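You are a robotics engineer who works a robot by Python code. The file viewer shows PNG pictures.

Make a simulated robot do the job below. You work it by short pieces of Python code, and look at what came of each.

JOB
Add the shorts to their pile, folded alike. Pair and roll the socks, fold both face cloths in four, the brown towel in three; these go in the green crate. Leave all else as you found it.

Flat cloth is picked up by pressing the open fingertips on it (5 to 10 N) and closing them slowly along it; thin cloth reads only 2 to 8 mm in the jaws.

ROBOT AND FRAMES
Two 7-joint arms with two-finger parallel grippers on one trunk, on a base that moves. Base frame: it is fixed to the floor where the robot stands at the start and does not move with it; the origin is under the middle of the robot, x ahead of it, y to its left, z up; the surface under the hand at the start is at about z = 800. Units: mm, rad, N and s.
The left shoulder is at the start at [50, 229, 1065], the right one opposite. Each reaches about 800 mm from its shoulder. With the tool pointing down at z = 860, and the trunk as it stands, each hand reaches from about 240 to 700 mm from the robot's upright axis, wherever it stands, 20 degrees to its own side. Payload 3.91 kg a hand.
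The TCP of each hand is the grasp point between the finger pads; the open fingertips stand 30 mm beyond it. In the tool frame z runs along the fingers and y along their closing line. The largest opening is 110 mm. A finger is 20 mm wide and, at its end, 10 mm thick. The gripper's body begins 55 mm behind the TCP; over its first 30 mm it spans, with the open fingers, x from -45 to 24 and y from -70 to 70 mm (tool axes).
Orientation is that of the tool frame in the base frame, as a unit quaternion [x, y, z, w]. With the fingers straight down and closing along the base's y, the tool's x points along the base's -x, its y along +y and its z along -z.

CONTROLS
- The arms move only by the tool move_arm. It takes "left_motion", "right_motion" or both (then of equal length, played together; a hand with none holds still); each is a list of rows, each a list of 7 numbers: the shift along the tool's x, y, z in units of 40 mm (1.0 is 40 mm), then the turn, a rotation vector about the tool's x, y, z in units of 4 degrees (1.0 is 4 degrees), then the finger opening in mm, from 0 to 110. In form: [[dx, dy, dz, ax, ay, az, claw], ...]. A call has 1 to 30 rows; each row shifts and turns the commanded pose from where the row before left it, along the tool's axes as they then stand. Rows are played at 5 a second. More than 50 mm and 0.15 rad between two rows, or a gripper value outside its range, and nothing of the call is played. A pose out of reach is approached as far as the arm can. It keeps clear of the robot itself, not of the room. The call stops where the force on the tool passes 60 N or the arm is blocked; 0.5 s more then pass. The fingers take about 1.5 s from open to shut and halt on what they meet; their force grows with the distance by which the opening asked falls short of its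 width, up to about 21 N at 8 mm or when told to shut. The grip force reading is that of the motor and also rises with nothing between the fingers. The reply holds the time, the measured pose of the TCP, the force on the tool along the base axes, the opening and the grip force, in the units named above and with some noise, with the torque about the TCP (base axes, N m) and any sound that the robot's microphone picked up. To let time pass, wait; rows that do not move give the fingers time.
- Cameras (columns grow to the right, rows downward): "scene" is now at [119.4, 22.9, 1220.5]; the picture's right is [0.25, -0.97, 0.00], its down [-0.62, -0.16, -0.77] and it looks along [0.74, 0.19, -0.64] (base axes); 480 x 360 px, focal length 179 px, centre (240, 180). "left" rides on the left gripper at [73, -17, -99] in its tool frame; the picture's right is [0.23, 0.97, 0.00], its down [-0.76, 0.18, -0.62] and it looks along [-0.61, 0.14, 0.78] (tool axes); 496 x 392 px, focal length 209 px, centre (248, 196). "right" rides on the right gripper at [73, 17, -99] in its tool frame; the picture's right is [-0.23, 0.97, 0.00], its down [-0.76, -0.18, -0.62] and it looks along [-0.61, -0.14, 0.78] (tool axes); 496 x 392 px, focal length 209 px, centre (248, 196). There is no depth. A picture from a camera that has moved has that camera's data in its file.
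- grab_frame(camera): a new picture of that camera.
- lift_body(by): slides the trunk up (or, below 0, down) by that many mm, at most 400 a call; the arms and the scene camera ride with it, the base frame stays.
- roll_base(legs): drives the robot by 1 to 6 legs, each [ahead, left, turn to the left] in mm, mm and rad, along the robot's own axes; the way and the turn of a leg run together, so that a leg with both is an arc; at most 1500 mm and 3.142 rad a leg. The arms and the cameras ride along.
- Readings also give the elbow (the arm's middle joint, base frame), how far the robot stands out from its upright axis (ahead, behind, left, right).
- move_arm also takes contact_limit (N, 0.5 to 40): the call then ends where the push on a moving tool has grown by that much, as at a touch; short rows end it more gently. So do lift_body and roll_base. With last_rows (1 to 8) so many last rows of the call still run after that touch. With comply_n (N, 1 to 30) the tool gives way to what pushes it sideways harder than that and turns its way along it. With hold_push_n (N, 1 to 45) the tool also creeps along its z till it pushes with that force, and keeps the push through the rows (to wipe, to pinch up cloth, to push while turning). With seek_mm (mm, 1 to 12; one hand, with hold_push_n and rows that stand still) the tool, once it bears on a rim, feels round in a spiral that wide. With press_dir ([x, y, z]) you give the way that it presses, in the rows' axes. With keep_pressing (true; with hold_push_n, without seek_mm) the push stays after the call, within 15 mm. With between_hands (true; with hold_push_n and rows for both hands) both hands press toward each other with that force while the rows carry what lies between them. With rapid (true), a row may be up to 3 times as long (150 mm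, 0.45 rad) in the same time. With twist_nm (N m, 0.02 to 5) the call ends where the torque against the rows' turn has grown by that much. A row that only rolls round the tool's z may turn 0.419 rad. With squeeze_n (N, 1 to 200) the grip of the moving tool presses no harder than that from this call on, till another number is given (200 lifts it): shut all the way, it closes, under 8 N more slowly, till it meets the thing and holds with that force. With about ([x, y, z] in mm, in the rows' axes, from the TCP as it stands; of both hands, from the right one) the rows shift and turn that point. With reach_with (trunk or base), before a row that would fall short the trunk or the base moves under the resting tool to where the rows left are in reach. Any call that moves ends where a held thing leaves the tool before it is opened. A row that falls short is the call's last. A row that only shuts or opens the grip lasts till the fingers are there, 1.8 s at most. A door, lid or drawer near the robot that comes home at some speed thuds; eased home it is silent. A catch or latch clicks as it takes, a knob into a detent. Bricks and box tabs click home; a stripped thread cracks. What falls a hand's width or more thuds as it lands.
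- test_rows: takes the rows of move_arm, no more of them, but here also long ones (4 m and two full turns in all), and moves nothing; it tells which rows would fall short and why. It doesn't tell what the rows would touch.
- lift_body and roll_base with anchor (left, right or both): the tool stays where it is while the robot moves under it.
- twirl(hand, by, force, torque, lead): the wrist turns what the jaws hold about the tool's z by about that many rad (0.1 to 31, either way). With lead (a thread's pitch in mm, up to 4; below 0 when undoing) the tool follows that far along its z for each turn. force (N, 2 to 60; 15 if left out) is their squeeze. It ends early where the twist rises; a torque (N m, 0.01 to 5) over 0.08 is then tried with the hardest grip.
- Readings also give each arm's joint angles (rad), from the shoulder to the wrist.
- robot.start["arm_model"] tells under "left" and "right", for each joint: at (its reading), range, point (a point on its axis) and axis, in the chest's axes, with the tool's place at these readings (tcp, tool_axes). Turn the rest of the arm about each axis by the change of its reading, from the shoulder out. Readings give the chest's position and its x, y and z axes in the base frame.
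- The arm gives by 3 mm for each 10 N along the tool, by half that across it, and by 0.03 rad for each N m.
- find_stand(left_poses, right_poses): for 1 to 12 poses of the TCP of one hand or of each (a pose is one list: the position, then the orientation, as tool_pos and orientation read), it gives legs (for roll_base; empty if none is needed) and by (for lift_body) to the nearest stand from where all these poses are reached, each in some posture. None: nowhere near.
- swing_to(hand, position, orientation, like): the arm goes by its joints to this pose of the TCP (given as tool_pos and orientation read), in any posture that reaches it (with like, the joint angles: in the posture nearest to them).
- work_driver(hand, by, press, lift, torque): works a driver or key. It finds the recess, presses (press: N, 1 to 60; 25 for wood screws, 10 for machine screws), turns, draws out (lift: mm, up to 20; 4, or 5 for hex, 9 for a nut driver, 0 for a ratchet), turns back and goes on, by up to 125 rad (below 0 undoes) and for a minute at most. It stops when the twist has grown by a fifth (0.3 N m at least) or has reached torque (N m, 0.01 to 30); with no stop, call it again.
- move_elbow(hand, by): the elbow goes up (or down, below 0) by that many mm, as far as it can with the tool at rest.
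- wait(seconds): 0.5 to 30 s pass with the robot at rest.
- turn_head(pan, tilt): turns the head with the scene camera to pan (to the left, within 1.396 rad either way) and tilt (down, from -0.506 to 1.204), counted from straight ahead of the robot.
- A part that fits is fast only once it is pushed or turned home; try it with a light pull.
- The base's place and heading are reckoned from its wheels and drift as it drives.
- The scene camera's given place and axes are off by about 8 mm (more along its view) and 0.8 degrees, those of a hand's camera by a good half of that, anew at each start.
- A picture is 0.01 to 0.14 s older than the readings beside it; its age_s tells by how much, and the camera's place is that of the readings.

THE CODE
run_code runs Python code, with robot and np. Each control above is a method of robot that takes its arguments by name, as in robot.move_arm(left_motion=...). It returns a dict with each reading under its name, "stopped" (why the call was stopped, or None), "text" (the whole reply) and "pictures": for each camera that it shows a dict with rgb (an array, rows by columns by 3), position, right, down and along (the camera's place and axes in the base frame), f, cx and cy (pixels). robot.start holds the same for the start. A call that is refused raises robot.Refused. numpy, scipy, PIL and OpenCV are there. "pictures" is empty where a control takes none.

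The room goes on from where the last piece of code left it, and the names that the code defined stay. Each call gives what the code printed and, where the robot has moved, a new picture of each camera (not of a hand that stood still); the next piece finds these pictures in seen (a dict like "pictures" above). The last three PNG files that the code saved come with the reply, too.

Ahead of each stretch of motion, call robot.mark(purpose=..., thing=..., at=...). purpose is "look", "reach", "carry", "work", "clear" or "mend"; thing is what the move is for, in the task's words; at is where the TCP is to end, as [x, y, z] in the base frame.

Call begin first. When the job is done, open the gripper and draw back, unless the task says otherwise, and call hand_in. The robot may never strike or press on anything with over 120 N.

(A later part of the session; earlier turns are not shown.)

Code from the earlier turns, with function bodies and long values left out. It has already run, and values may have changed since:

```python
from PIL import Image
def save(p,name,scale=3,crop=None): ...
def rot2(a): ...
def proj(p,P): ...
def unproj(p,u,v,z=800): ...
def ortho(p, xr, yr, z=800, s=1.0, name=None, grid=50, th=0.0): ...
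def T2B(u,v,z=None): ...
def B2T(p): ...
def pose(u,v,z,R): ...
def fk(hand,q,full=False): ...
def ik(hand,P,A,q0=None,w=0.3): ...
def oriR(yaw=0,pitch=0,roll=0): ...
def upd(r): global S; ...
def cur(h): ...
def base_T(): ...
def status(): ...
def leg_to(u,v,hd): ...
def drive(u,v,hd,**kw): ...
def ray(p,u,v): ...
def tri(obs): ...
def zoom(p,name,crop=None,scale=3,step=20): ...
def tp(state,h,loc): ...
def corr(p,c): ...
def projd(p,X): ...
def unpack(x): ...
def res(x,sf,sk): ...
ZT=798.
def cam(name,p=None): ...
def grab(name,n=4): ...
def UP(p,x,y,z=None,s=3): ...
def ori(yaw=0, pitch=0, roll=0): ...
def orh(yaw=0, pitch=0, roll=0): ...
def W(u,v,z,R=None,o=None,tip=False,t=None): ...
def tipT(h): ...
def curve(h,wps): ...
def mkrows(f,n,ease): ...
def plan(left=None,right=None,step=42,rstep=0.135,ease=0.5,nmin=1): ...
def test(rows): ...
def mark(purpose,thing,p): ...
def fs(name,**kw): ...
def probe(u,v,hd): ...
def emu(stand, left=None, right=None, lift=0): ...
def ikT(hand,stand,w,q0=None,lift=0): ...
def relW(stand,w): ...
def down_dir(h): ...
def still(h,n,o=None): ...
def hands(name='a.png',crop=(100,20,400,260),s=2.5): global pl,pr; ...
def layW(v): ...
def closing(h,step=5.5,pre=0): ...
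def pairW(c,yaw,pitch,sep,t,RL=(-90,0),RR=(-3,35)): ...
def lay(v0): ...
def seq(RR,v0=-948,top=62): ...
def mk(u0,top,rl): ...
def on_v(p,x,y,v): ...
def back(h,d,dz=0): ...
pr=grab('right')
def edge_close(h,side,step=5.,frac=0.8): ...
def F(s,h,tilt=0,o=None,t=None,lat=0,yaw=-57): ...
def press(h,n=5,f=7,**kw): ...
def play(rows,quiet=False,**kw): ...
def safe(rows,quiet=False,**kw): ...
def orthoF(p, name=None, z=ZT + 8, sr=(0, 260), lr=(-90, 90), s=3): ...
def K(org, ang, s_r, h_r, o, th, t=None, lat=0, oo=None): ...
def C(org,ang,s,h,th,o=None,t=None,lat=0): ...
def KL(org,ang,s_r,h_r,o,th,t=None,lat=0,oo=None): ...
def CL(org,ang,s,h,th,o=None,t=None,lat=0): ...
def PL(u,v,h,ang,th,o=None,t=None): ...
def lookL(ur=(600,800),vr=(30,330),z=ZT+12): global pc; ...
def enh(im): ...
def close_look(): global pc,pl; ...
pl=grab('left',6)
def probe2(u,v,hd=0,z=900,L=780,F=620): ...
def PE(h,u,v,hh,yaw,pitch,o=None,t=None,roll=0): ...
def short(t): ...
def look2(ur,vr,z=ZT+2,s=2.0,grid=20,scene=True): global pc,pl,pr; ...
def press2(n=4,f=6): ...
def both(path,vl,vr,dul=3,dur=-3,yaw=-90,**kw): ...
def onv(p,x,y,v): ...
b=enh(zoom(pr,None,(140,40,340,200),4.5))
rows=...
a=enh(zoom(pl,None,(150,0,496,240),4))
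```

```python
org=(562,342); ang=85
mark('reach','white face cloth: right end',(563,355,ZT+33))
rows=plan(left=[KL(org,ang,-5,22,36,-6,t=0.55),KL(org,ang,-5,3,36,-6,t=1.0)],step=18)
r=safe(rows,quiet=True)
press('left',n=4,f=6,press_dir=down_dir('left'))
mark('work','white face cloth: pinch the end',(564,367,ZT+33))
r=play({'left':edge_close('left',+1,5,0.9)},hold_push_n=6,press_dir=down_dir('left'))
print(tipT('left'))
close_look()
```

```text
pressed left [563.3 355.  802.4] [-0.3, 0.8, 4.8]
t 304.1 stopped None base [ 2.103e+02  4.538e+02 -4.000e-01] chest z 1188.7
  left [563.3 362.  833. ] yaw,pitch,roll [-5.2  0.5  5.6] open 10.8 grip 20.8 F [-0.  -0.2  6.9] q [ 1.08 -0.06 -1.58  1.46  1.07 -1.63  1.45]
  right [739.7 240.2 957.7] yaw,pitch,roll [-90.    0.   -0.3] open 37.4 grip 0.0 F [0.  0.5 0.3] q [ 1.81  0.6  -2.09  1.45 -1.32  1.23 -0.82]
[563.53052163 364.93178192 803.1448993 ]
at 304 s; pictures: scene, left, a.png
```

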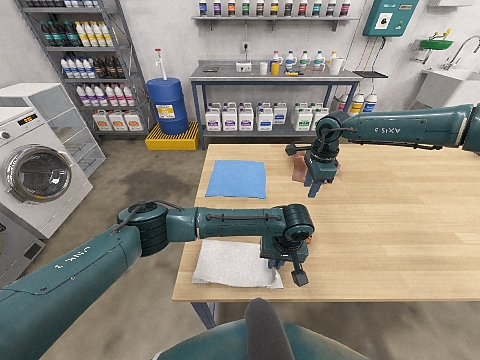

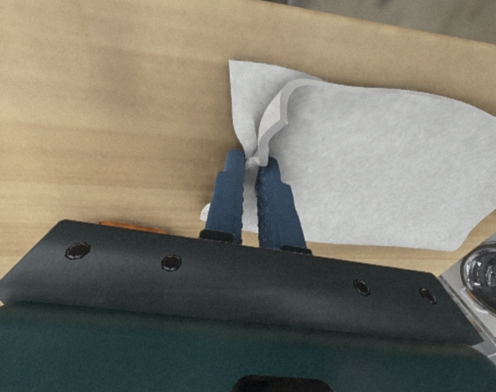

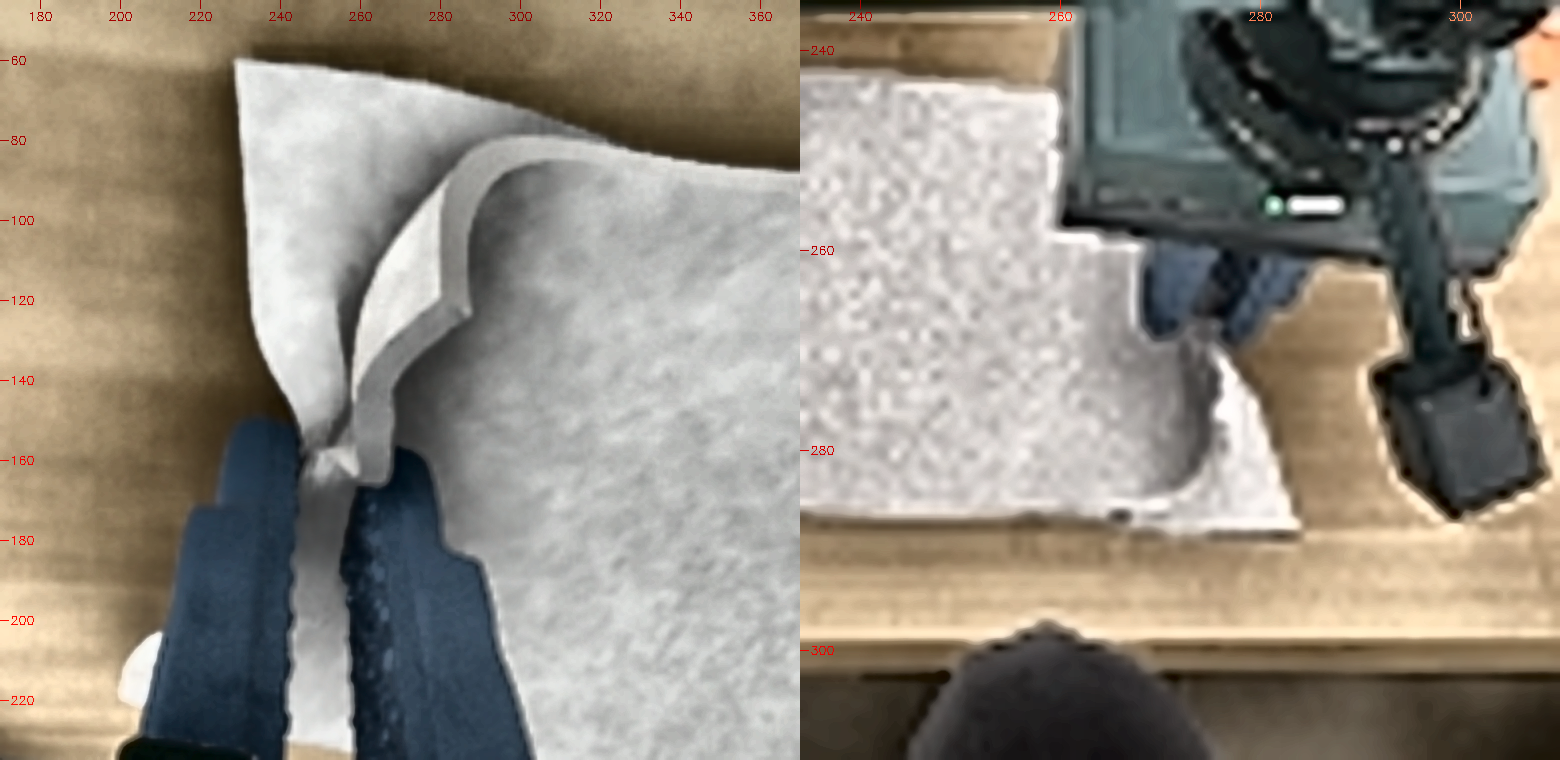

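```python
mark('work','white face cloth: fold in four',(578,540,ZT+78))
rows=plan(left=[CL(org,ang,28,24,0,t=0.18),CL(org,ang,58,66,16,t=0.45),CL(org,ang,115,88,34,t=0.74),CL(org,ang,172,66,46,t=1.0)],step=22,rstep=0.11)
print(len(rows['left']))
r=safe(rows)
pl=grab('left',6); pc=grab('scene',8)
a=enh(zoom(pl,None,(130,0,400,260),3.2)); b=enh(zoom(pc,None,(170,200,290,304),8))
Image.fromarray(np.hstack([a,b])).save('a.png')
```

```text
14
t 307.4 stopped None base [ 2.103e+02  4.538e+02 -4.000e-01] chest z 1188.3
  left [578.3 535.8 886.4] yaw,pitch,roll [ -6.5  -4.6 -45.7] open 10.3 grip 21.2 F [-0.3 -1.2 -0.3] q [ 0.71  0.9  -1.11  1.98  1.59 -0.95  0.7 ]
  right [739.9 239.7 957.6] yaw,pitch,roll [-90.    0.   -0.3] open 37.4 grip 0.0 F [-0.1  0.3  0.5] q [ 1.81  0.6  -2.08  1.45 -1.32  1.23 -0.82]
at 308 s; pictures: scene, left, a.png
```

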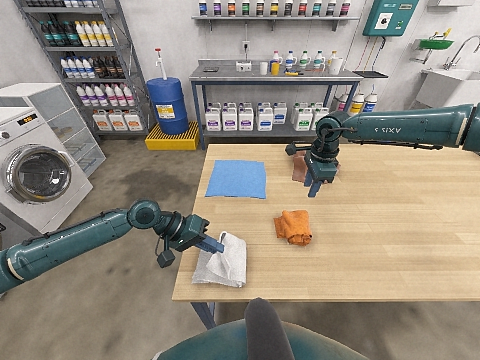

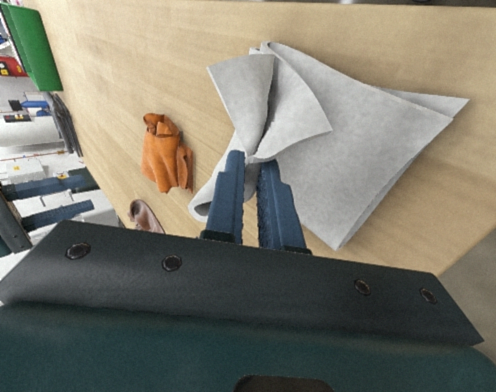

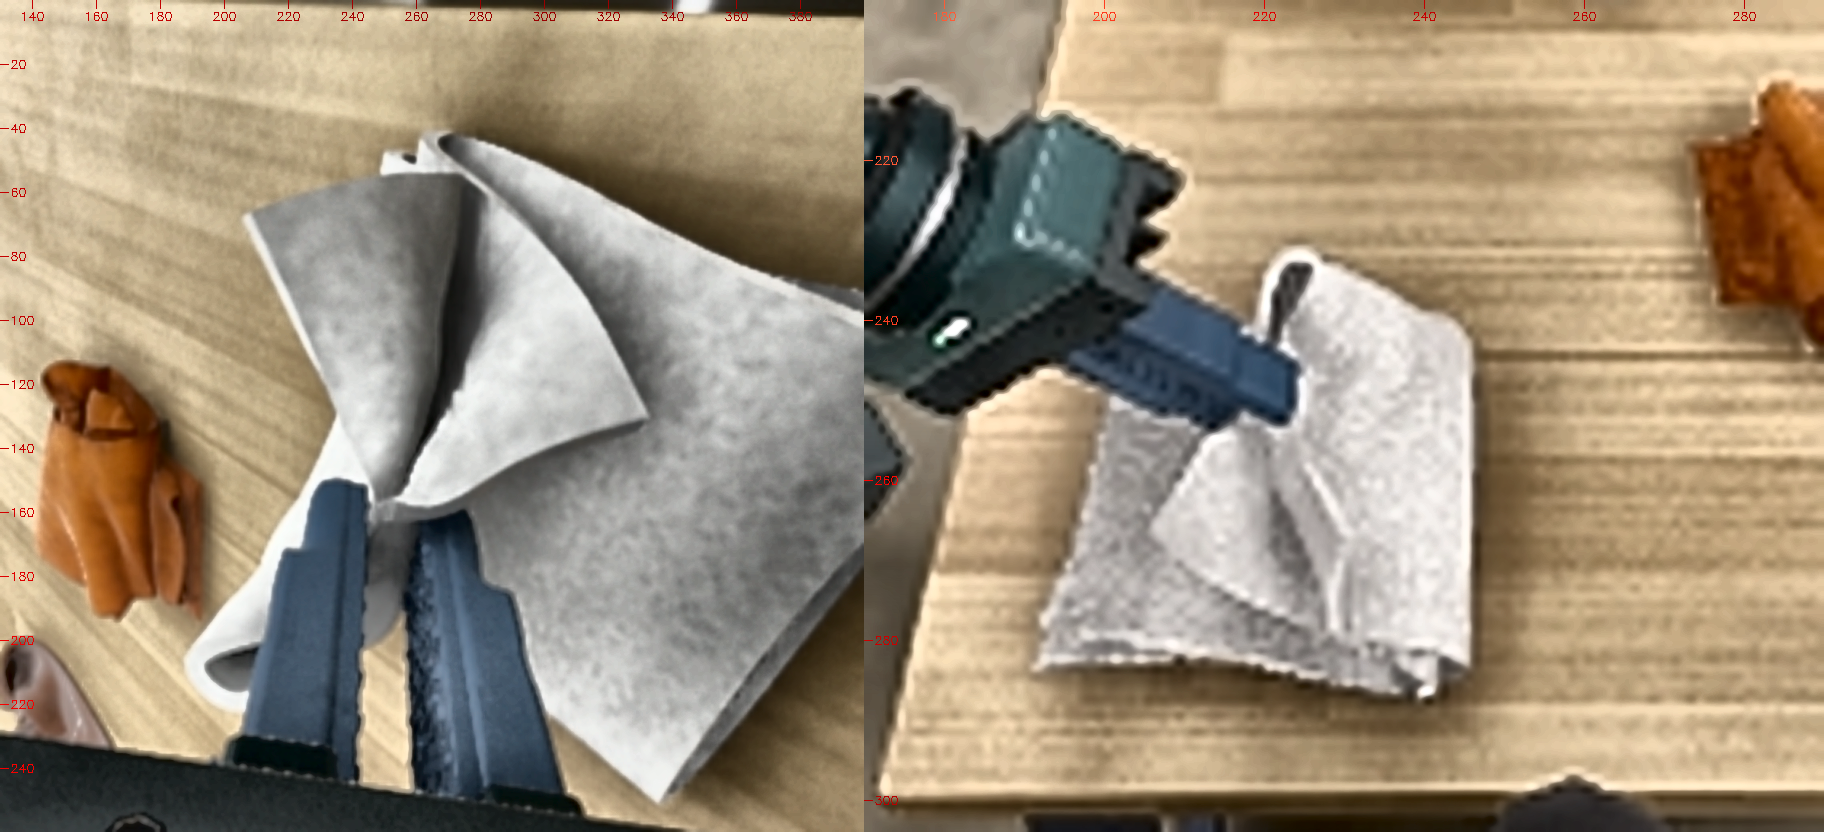

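```python
for xy,z in [((469,99),3),((452,117),8),((338,248),8),((268,41),8),((196,215),8)]: print(xy,UP(pl,*xy,z=ZT+3.5+z,s=1))
for xy,z in [((191,283.5),3),((245.5,283),8),((245.5,242),8)]: print(xy,UP(pc,*xy,z=ZT+z,s=1))
print(tipT('left'))
```

```text
(469, 99) [516.1 592.8 804.5]
(452, 117) [524.9 591.4 809.5]
(338, 248) [636.6 577.7 809.5]
(268, 41) [505.6 459.6 809.5]
(196, 215) [751.8 367.8 809.5]
(191, 283.5) [512.  595.5 801. ]
(245.5, 283) [511.5 446.6 806. ]
(245.5, 242) [631.5 443.6 806. ]
[576.65846441 514.32023348 865.49737853]
at 308 s; pictures: none, as the robot has not moved
```

```python
rows=plan(left=[PL(578,548,44,84,50,t=0.55),PL(579,567,23,84,50,t=1.0)],step=13,rstep=0.11)
r=safe(rows)
pl=grab('left',6); pc=grab('scene',8)
a=enh(zoom(pl,None,(130,0,400,260),3.2)); b=enh(zoom(pc,None,(170,200,290,304),8))
Image.fromarray(np.hstack([a,b])).save('a.png')
```

```text
t 309.4 stopped None base [ 2.103e+02  4.538e+02 -4.000e-01] chest z 1188.3
  left [581.7 589.5 844. ] yaw,pitch,roll [ -9.6  -7.3 -49.4] open 10.1 grip 21.1 F [ 0.2 -1.4  0. ] q [ 0.58  0.97 -1.04  1.83  1.82 -0.94  0.31]
  right [739.9 239.8 957.6] yaw,pitch,roll [-90.    0.   -0.3] open 37.4 grip 0.1 F [-0.2  0.4  0.5] q [ 1.81  0.6  -2.08  1.45 -1.32  1.23 -0.82]
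at 309 s; pictures: scene, left, a.png
```

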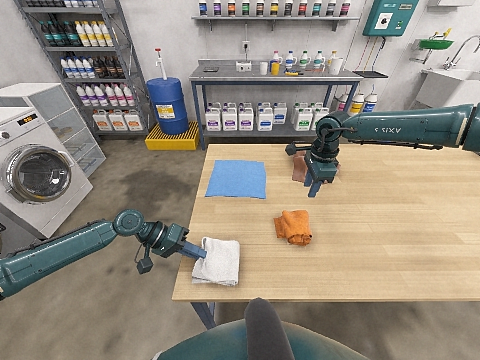

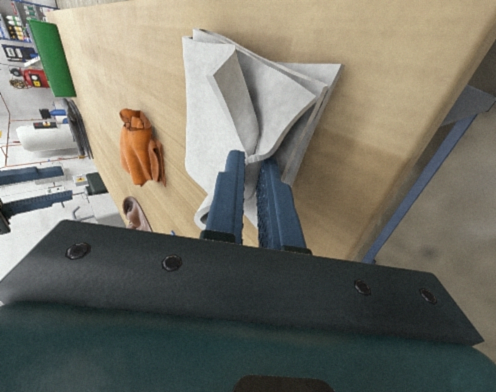

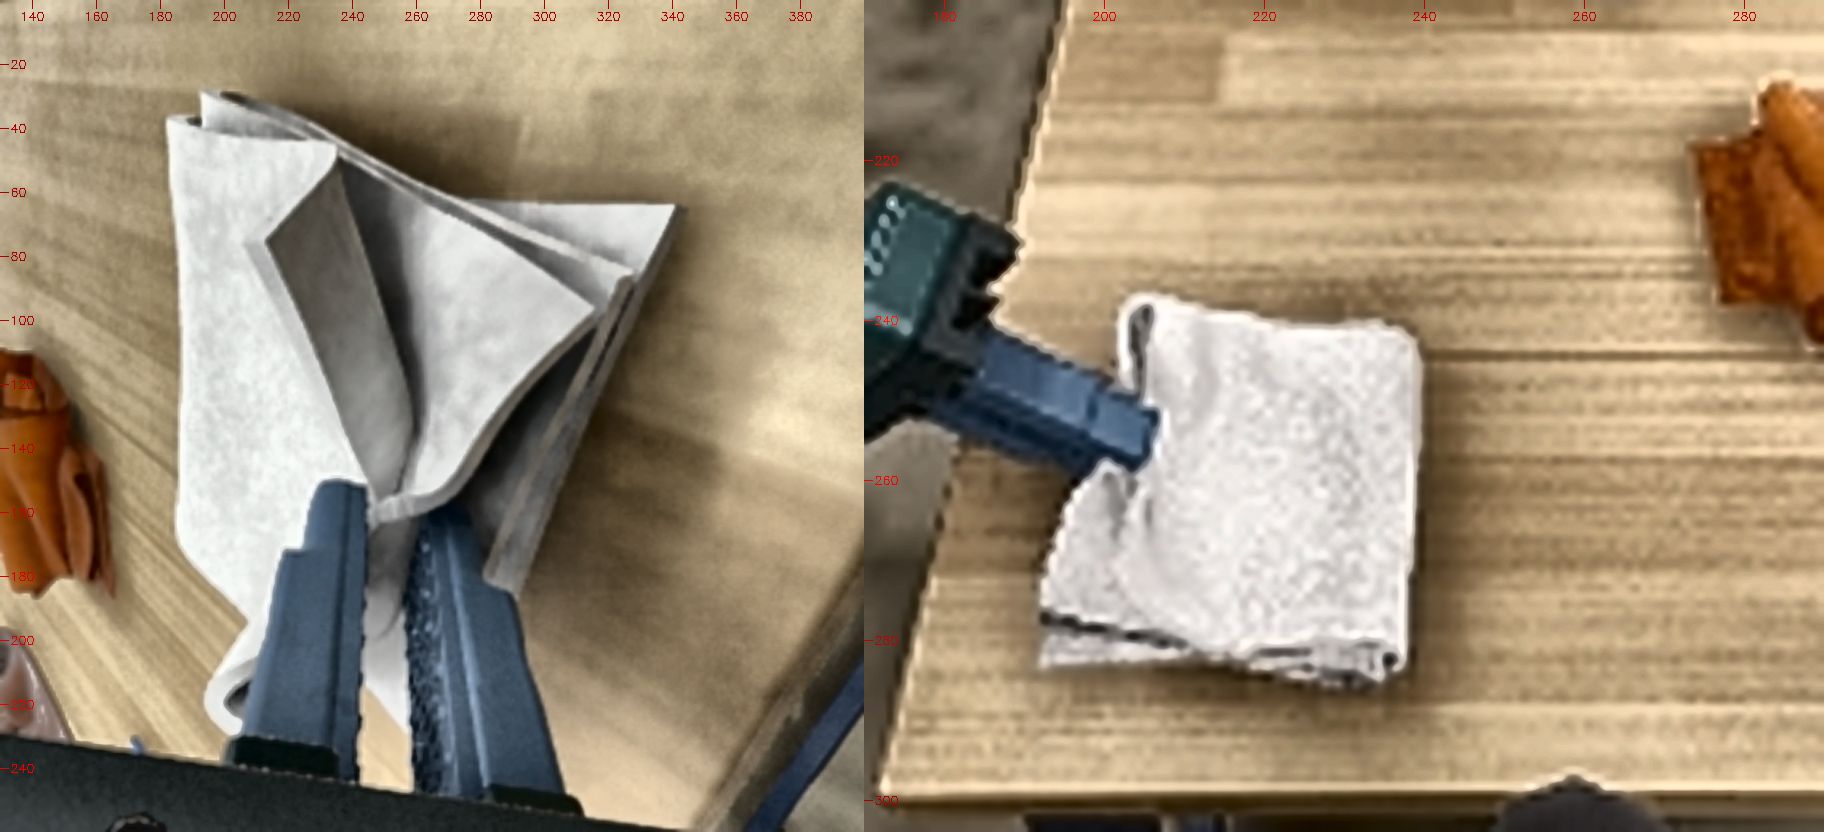

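```python
mark('clear','white face cloth',(610,615,ZT+105))
rows=plan(left=[PL(579,565,28,84,50,o=26,t=0.22),PL(582,594,34,84,50,o=32,t=0.52),PL(612,600,78,75,22,o=34,t=1.0)],step=14,rstep=0.12,ease=0.2)
print(len(rows['left']))
r=safe(rows)
pl=grab('left',6); pc=grab('scene',8)
a=enh(zoom(pl,None,(60,0,330,260),3.2)); b=enh(zoom(pc,None,(170,200,290,304),8))
Image.fromarray(np.hstack([a,b])).save('a.png')
```

```text
11
t 312.2 stopped None base [ 2.103e+02  4.538e+02 -4.000e-01] chest z 1188.8
  left [614.9 611.4 907.9] yaw,pitch,roll [-16.1  -5.8 -21.4] open 32.1 grip 0.0 F [-0.2 -0.7  0.1] q [ 0.96  0.9  -1.15  1.91  1.5  -1.38  0.65]
  right [739.9 240.  957.6] yaw,pitch,roll [-90.    0.   -0.3] open 37.4 grip 0.0 F [-0.   0.3  0.4] q [ 1.81  0.6  -2.09  1.45 -1.32  1.23 -0.82]
at 312 s; pictures: scene, left, a.png
```

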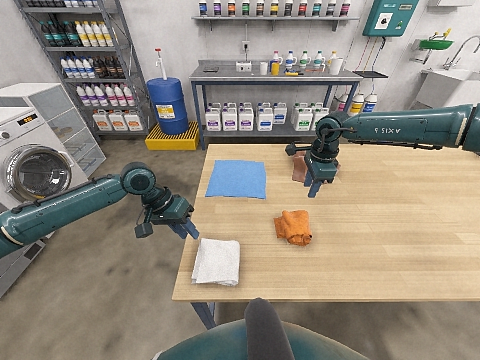

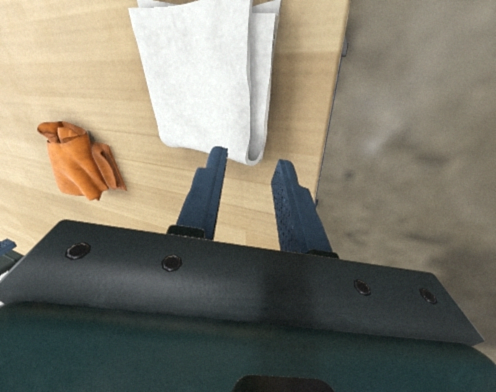

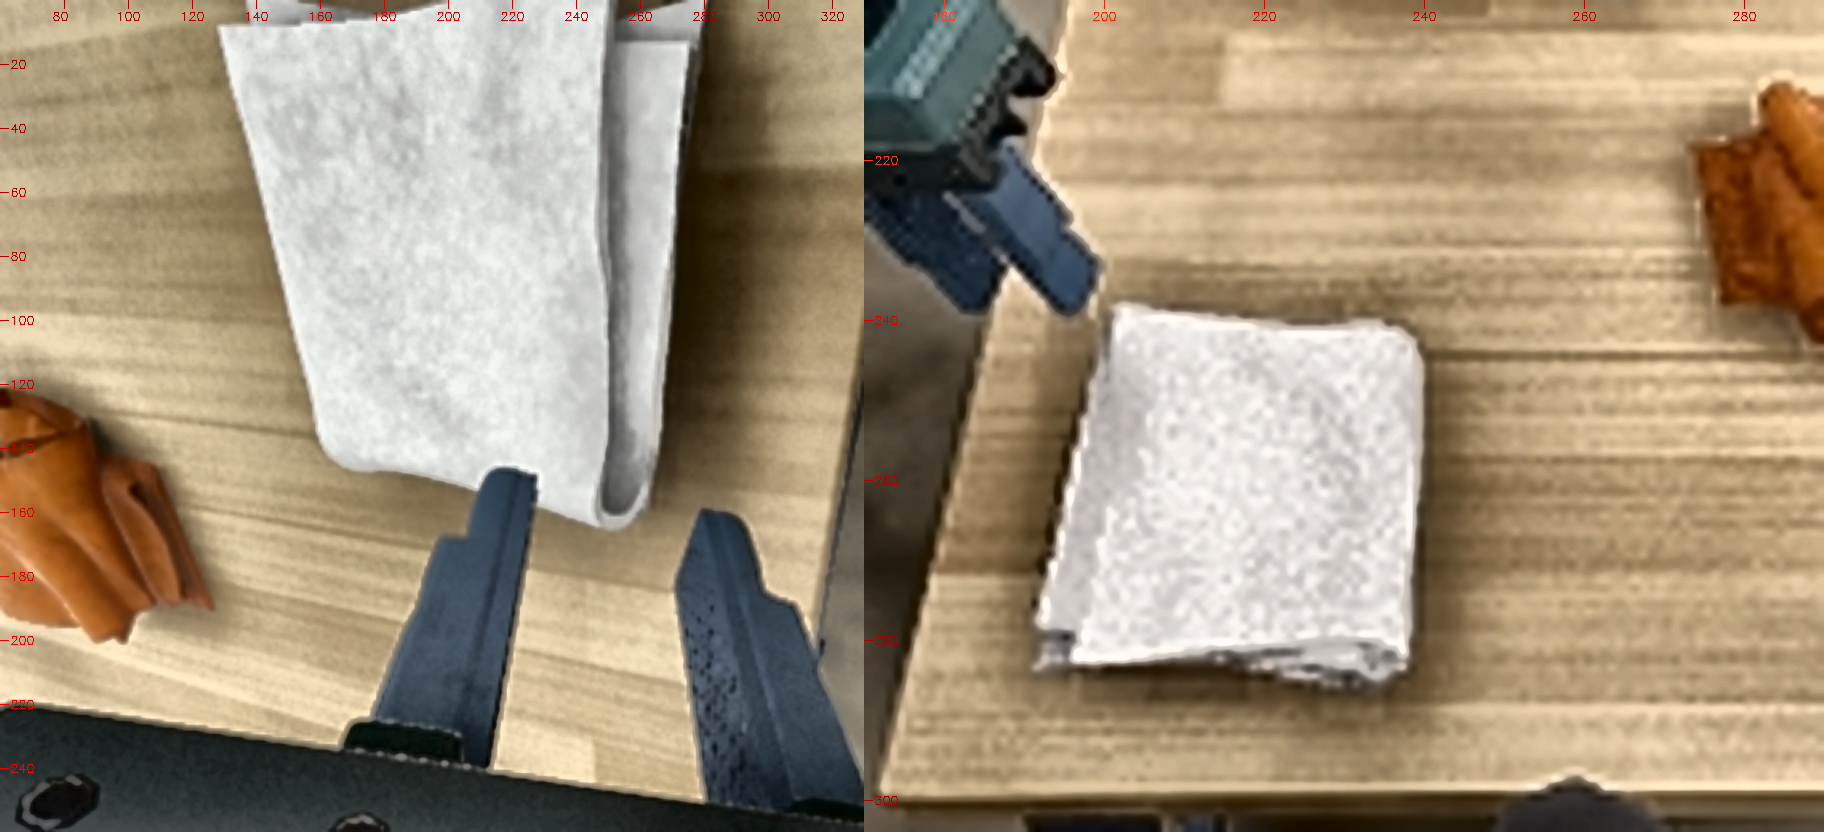

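```python
mark('reach','blue face cloth: near corners',(835,571,ZT+80))
rows=plan(left=[PE('left',740,590,170,-65,8,o=34,t=0.55),PE('left',835,571,195,-93,4,o=33,t=1)],
          right=[PE('right',785,330,185,-92,2,o=34,t=0.55),PE('right',815,390,195,-93,4,o=33,t=1)],step=40,rstep=0.14)
print(len(rows['left']))
r=safe(rows,quiet=True)
r=upd(robot.lift_body(by=-150)); status()
look2((740,920),(300,640),s=2.6)
```

```text
17
t 318.4 stopped None base [ 2.103e+02  4.538e+02 -4.000e-01] chest z 1039.1
  left [833.3 570.7 875.5] yaw,pitch,roll [-93.    3.9  -0.1] open 32.1 grip 0.0 F [0.1 0.2 0.1] q [ 1.51  0.24 -1.33  0.88  1.34 -1.66 -0.99]
  right [812.7 389.1 873.8] yaw,pitch,roll [-92.6   3.9   0.6] open 34.3 grip 0.1 F [0.1 0.1 0. ] q [ 1.79  0.1  -1.98  0.91 -1.19  1.36 -0.8 ]
at 318 s; pictures: scene, right, left, o1.png
```

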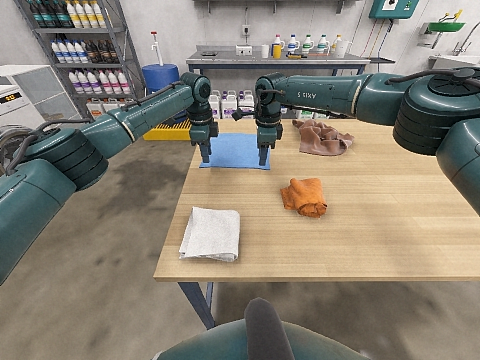

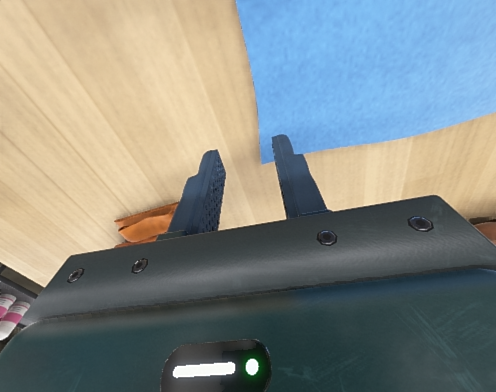

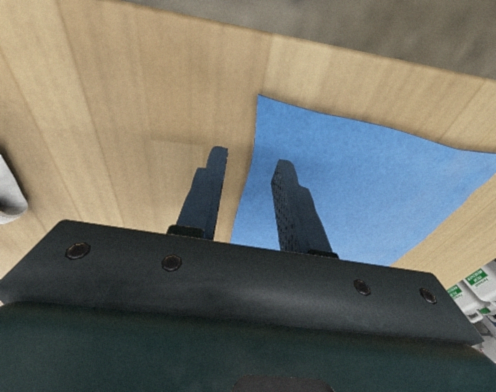

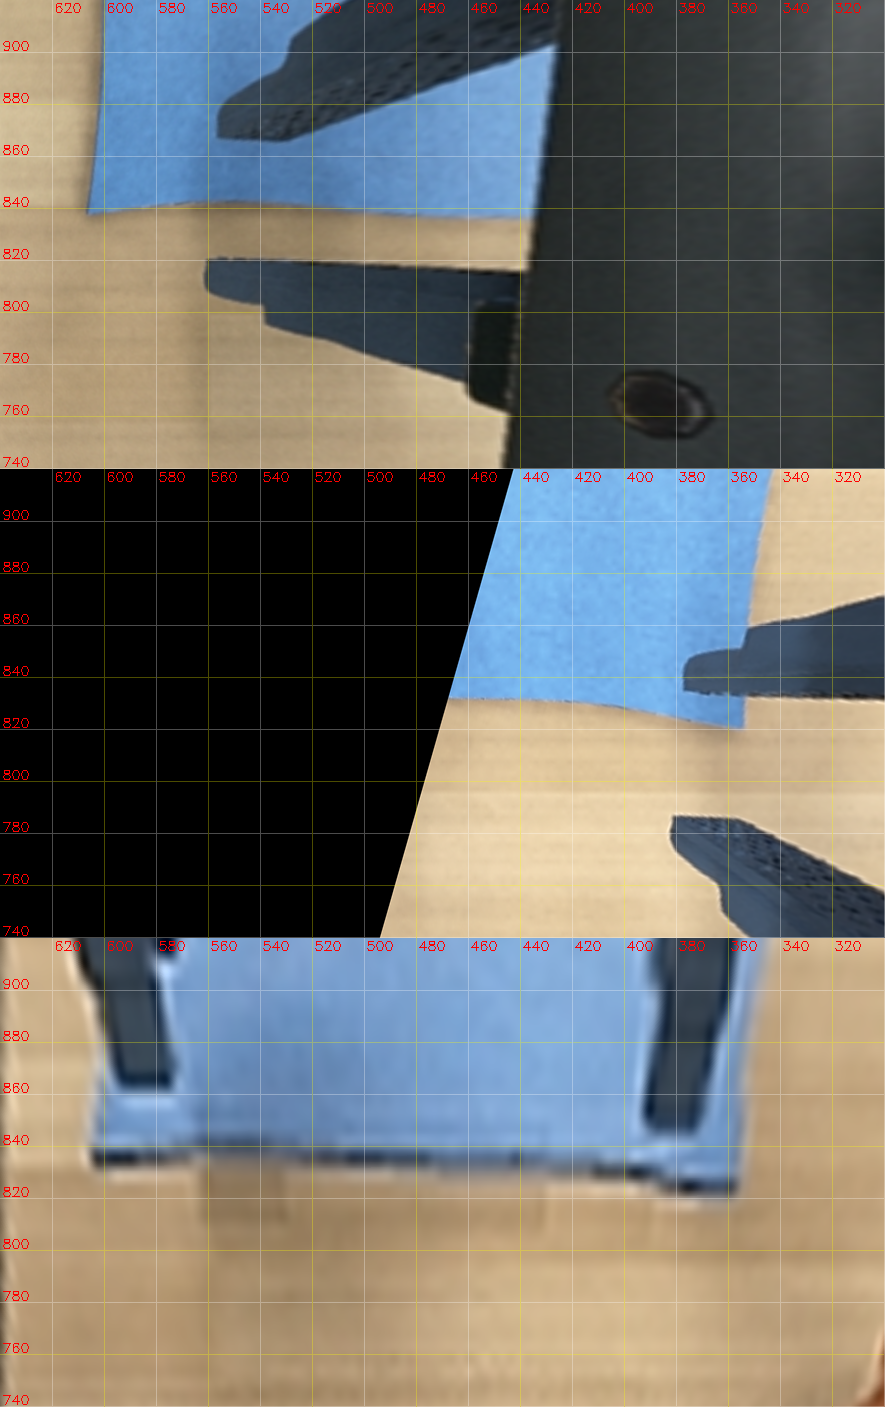

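```python
rows=plan(left=[PE('left',849,572,22,-93,4,o=33,t=0.55),PE('left',852,572,4,-93,4,o=33,t=1)],right=[PE('right',834,388,22,-93,4,o=33,t=0.55),PE('right',838,388,4,-93,4,o=33,t=1)],step=16)
r=safe(rows,quiet=True)
mark('work','blue face cloth: pinch the near corners',(861,572,ZT+33))
press2()
r=play({h:edge_close(h,+1,5,0.9) for h in ('left','right')},hold_push_n=6)
print(tipT('left'),tipT('right'))
hands(crop=(150,70,350,230),s=4)
```

```text
pressed left [851.9 572.4 802.4] [-0.5, 0.6, 5.4]
pressed right [838.5 387.9 797.5] [0.2, 0.6, 7.0]
t 323.0 stopped None base [ 2.103e+02  4.538e+02 -4.000e-01] chest z 1039.1
  left [859.1 572.2 833.2] yaw,pitch,roll [-92.8   4.3   0. ] open 4.4 grip 20.8 F [1.8 0.4 5.4] q [ 1.47  0.12 -1.33  0.62  1.3  -1.56 -1.13]
  right [845.6 387.4 827.5] yaw,pitch,roll [-93.4   4.7  -0.1] open 4.6 grip 21.1 F [-0.2  0.3  6.1] q [ 1.65 -0.03 -1.99  0.58 -1.22  1.35 -0.95]
[861.28949816 572.15965088 803.28304963] [848.07298545 387.35120844 797.59888206]
at 323 s; pictures: scene, right, left, a.png
```

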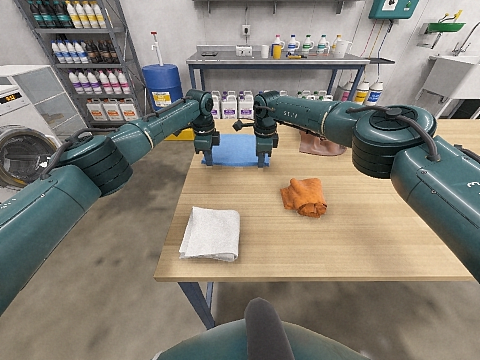

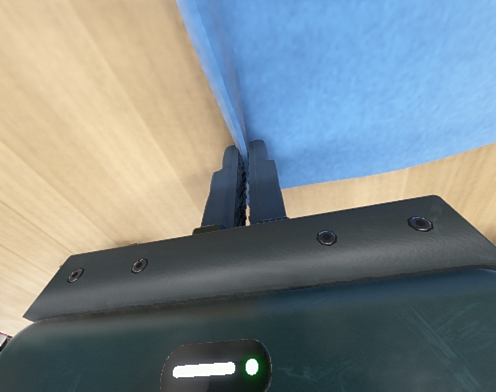

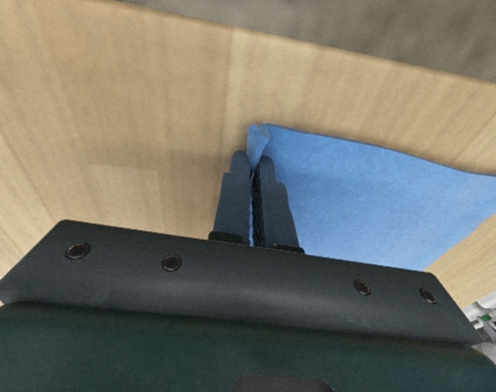

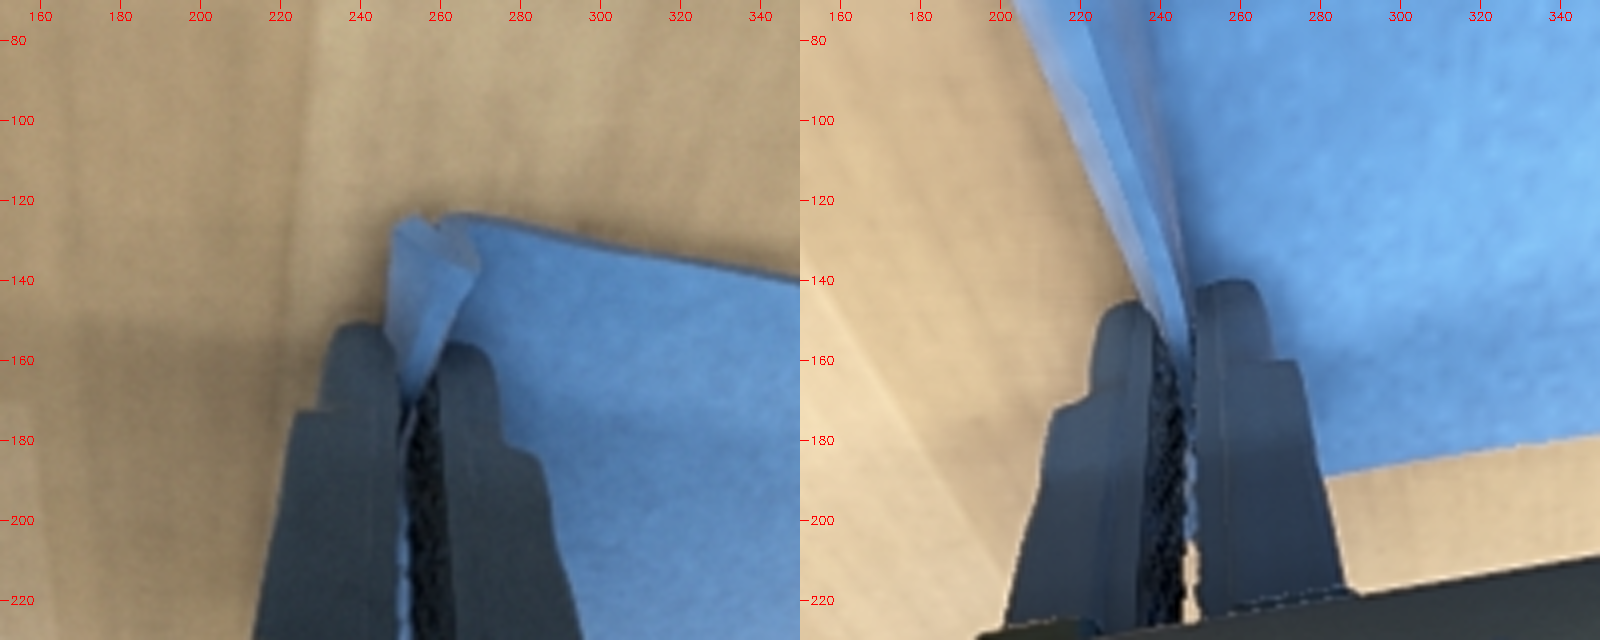

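```python
mark('work','blue face cloth: fold in half',(700,572,ZT+280))
L=[PE('left',850,572,30,-93,5,t=0.16),PE('left',765,572,140,-92,6,t=0.55),PE('left',703,572,250,-90,6,t=1)]
Rr=[PE('right',837,387,30,-93,5,t=0.16),PE('right',756,387,140,-92,6,t=0.55),PE('right',699,387,250,-90,6,t=1)]
rows=plan(left=L,right=Rr,step=26,ease=0.8)
print(len(rows['left']))
r=safe(rows)
pl=grab('left',2); pr=grab('right',2); pc=grab('scene',4)
Image.fromarray(np.hstack([zoom(pl,None,(100,0,400,260),2.6),zoom(pc,None,(150,40,330,248),3.25)])).save('a.png')
```

```text
23
t 327.9 stopped None base [ 2.103e+02  4.538e+02 -4.000e-01] chest z 1039.0
  left [ 700.7  571.7 1079.1] yaw,pitch,roll [-90.2   5.5   0. ] open 4.4 grip 20.8 F [ 0.2  0.1 -0.2] q [ 2.04  0.48 -1.52  1.41  1.87 -1.83 -0.58]
  right [ 698.4  387.8 1074.5] yaw,pitch,roll [-90.2   5.2  -0. ] open 4.4 grip 21.1 F [-0.1  0.4  0. ] q [ 2.21  0.3  -1.8   1.33 -1.05  1.64 -0.59]
at 328 s; pictures: scene, right, left, a.png
```

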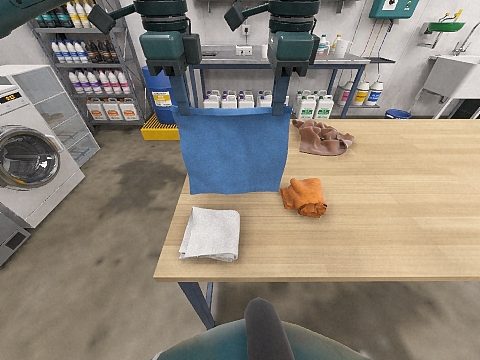

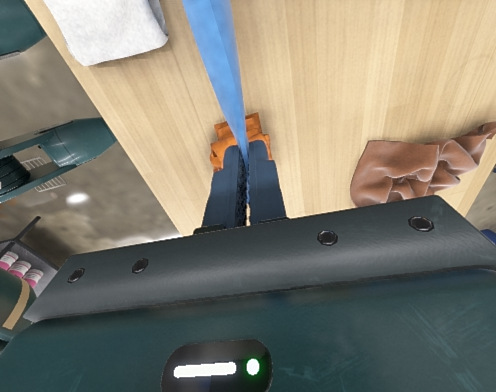

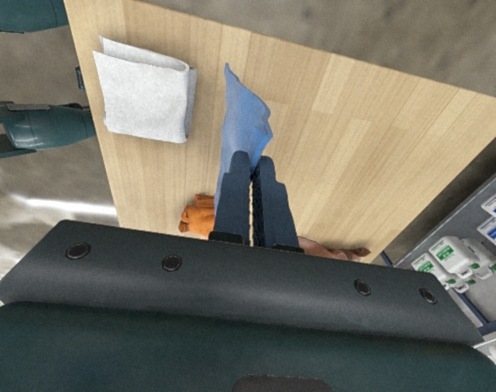

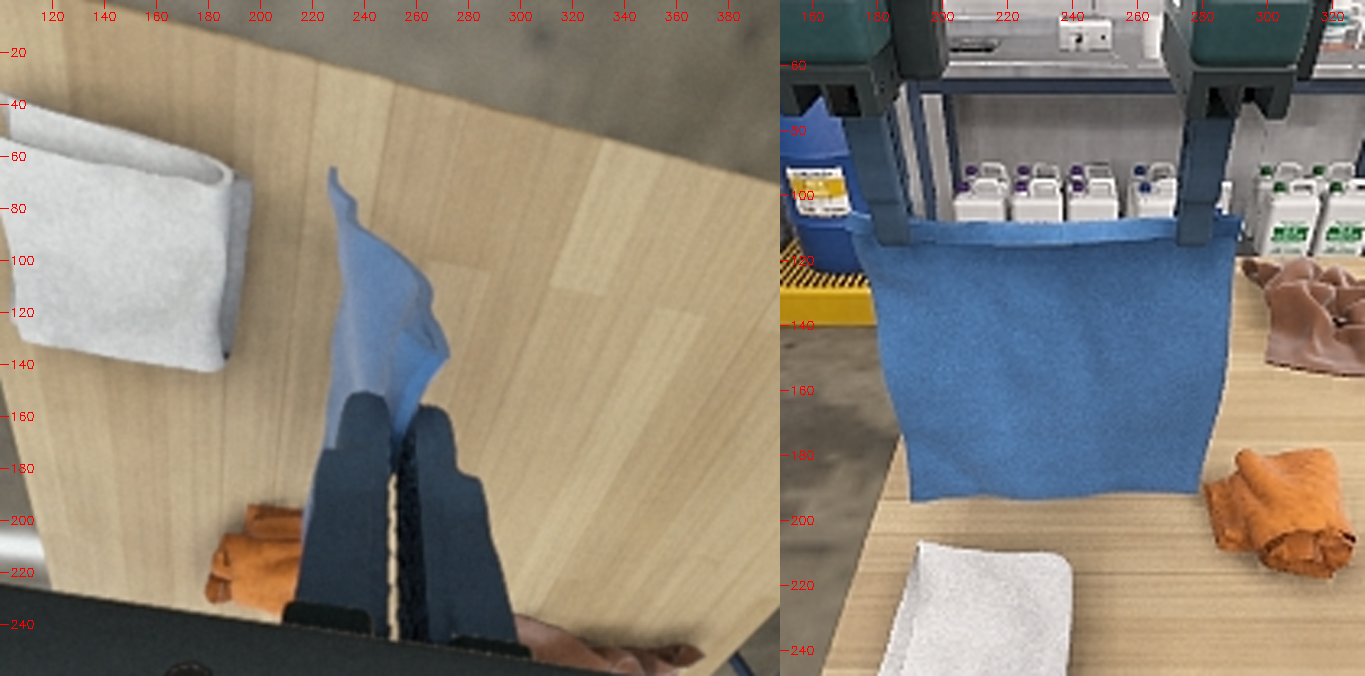

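```python
rows=both([(712,228,6,0,0.14),(748,208,6,0,0.34),(795,155,8,0,0.68),(836,102,10,0,1.0)],572,387,dul=2,dur=-2,step=18,ease=0.4)
print(len(rows['left']))
r=safe(rows)
look2((640,900),(310,640),z=ZT+3,s=1.9)
Image.fromarray(np.hstack([zoom(pl,None,(100,0,400,260),2.6),zoom(pc,None,(150,40,330,248),3.25)])).save('a.png')
```

```text
15
t 333.8 stopped None base [ 2.103e+02  4.538e+02 -4.000e-01] chest z 1037.9
  left [834.2 571.7 932.6] yaw,pitch,roll [-90.   10.2   0.2] open 4.4 grip 20.9 F [ 0.2  0.5 -0.2] q [ 1.75  0.3  -1.64  1.    1.61 -1.52 -0.86]
  right [829.3 386.9 928.5] yaw,pitch,roll [-89.9  10.1  -0. ] open 4.4 grip 21.0 F [0.1 0.6 0.2] q [ 1.87  0.11 -1.93  0.9  -1.25  1.38 -0.85]
at 334 s; pictures: scene, right, left, o1.png, a.png
```

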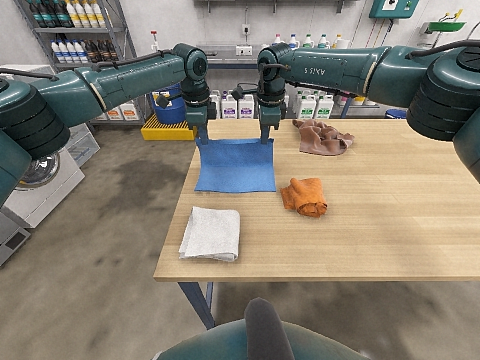

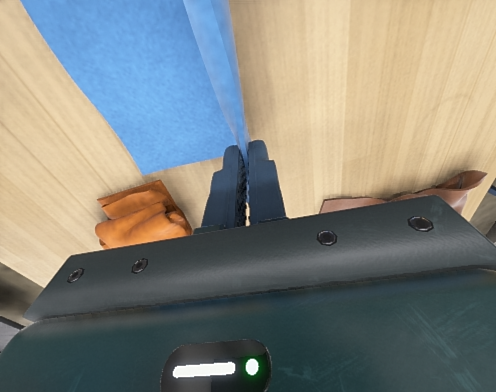

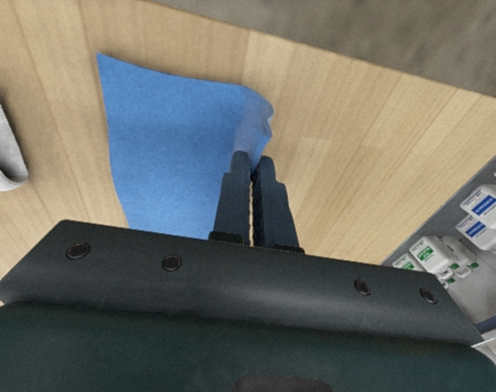

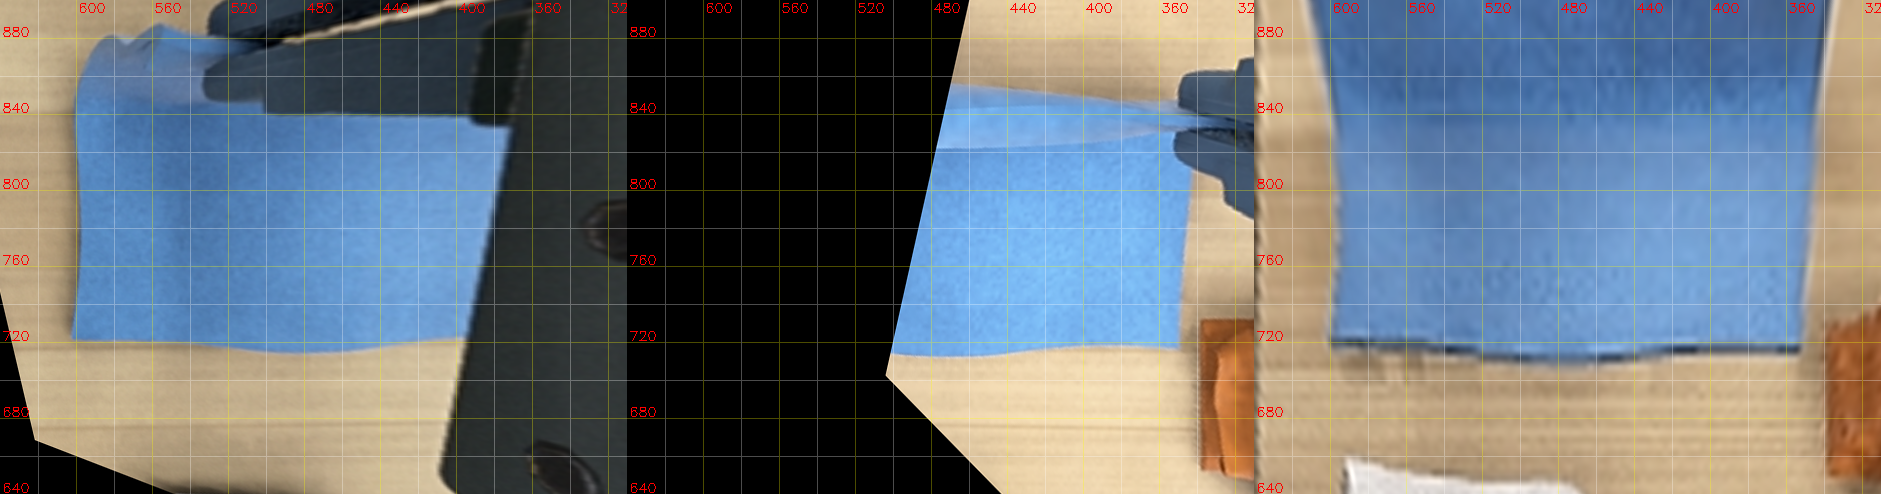

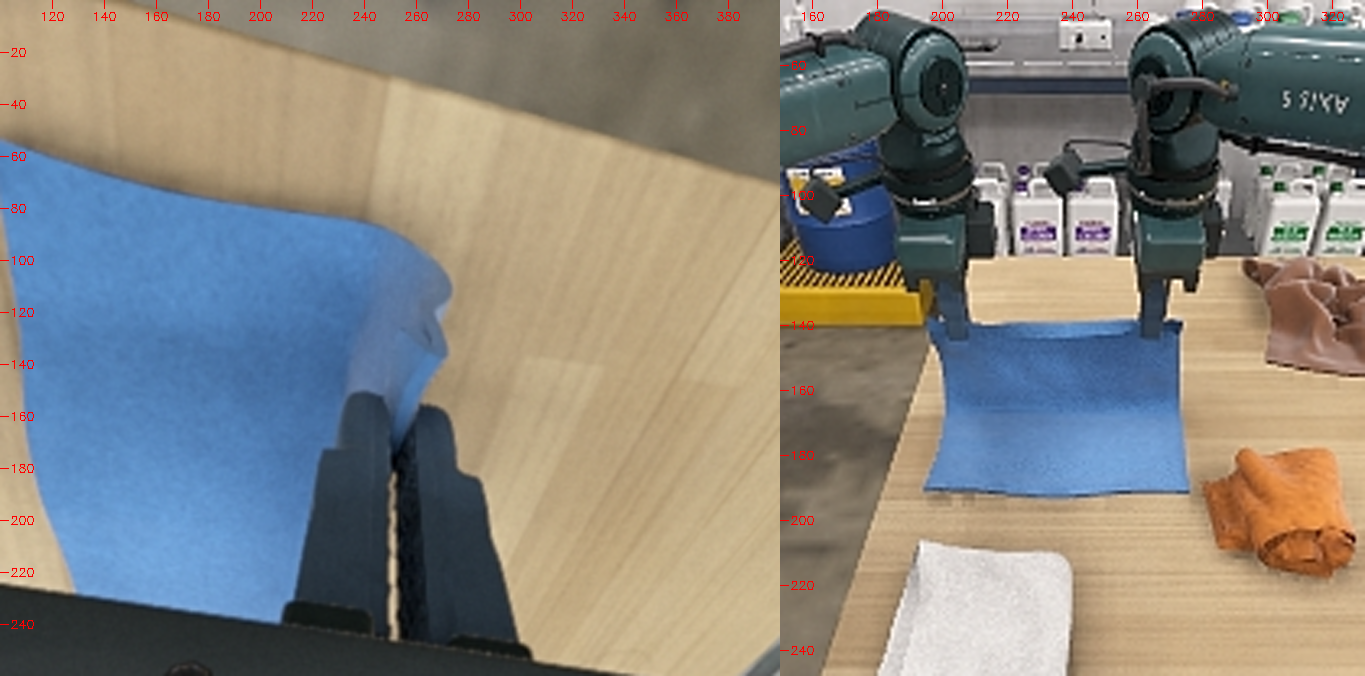

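```python
rows=both([(805,88,22,0,0.3),(765,55,34,0,0.68),(739,17,36,0,1.0)],572,387,dul=2,dur=-1,step=16,ease=0.5)
print(len(rows['left']))
r=safe(rows)
look2((640,900),(310,640),z=ZT+5,s=1.9)
a=enh(zoom(pl,None,(170,60,350,200),5)); b=enh(zoom(pr,None,(150,40,330,180),5))
Image.fromarray(np.hstack([a,b])).save('a.png')
```

```text
13
t 337.2 stopped None base [ 2.103e+02  4.538e+02 -4.000e-01] chest z 1038.5
  left [722.5 572.1 843. ] yaw,pitch,roll [-90.3  35.8  -0. ] open 4.4 grip 20.8 F [0.1 1.3 0. ] q [ 1.69  0.65 -1.85  1.98  0.93 -1.25 -0.07]
  right [719.9 386.2 839.6] yaw,pitch,roll [-89.9  36.    0.2] open 4.4 grip 20.9 F [0.1 0.6 0.1] q [ 2.    0.31 -2.21  1.9  -2.05  1.    0.21]
at 337 s; pictures: scene, right, left, o1.png, a.png
```

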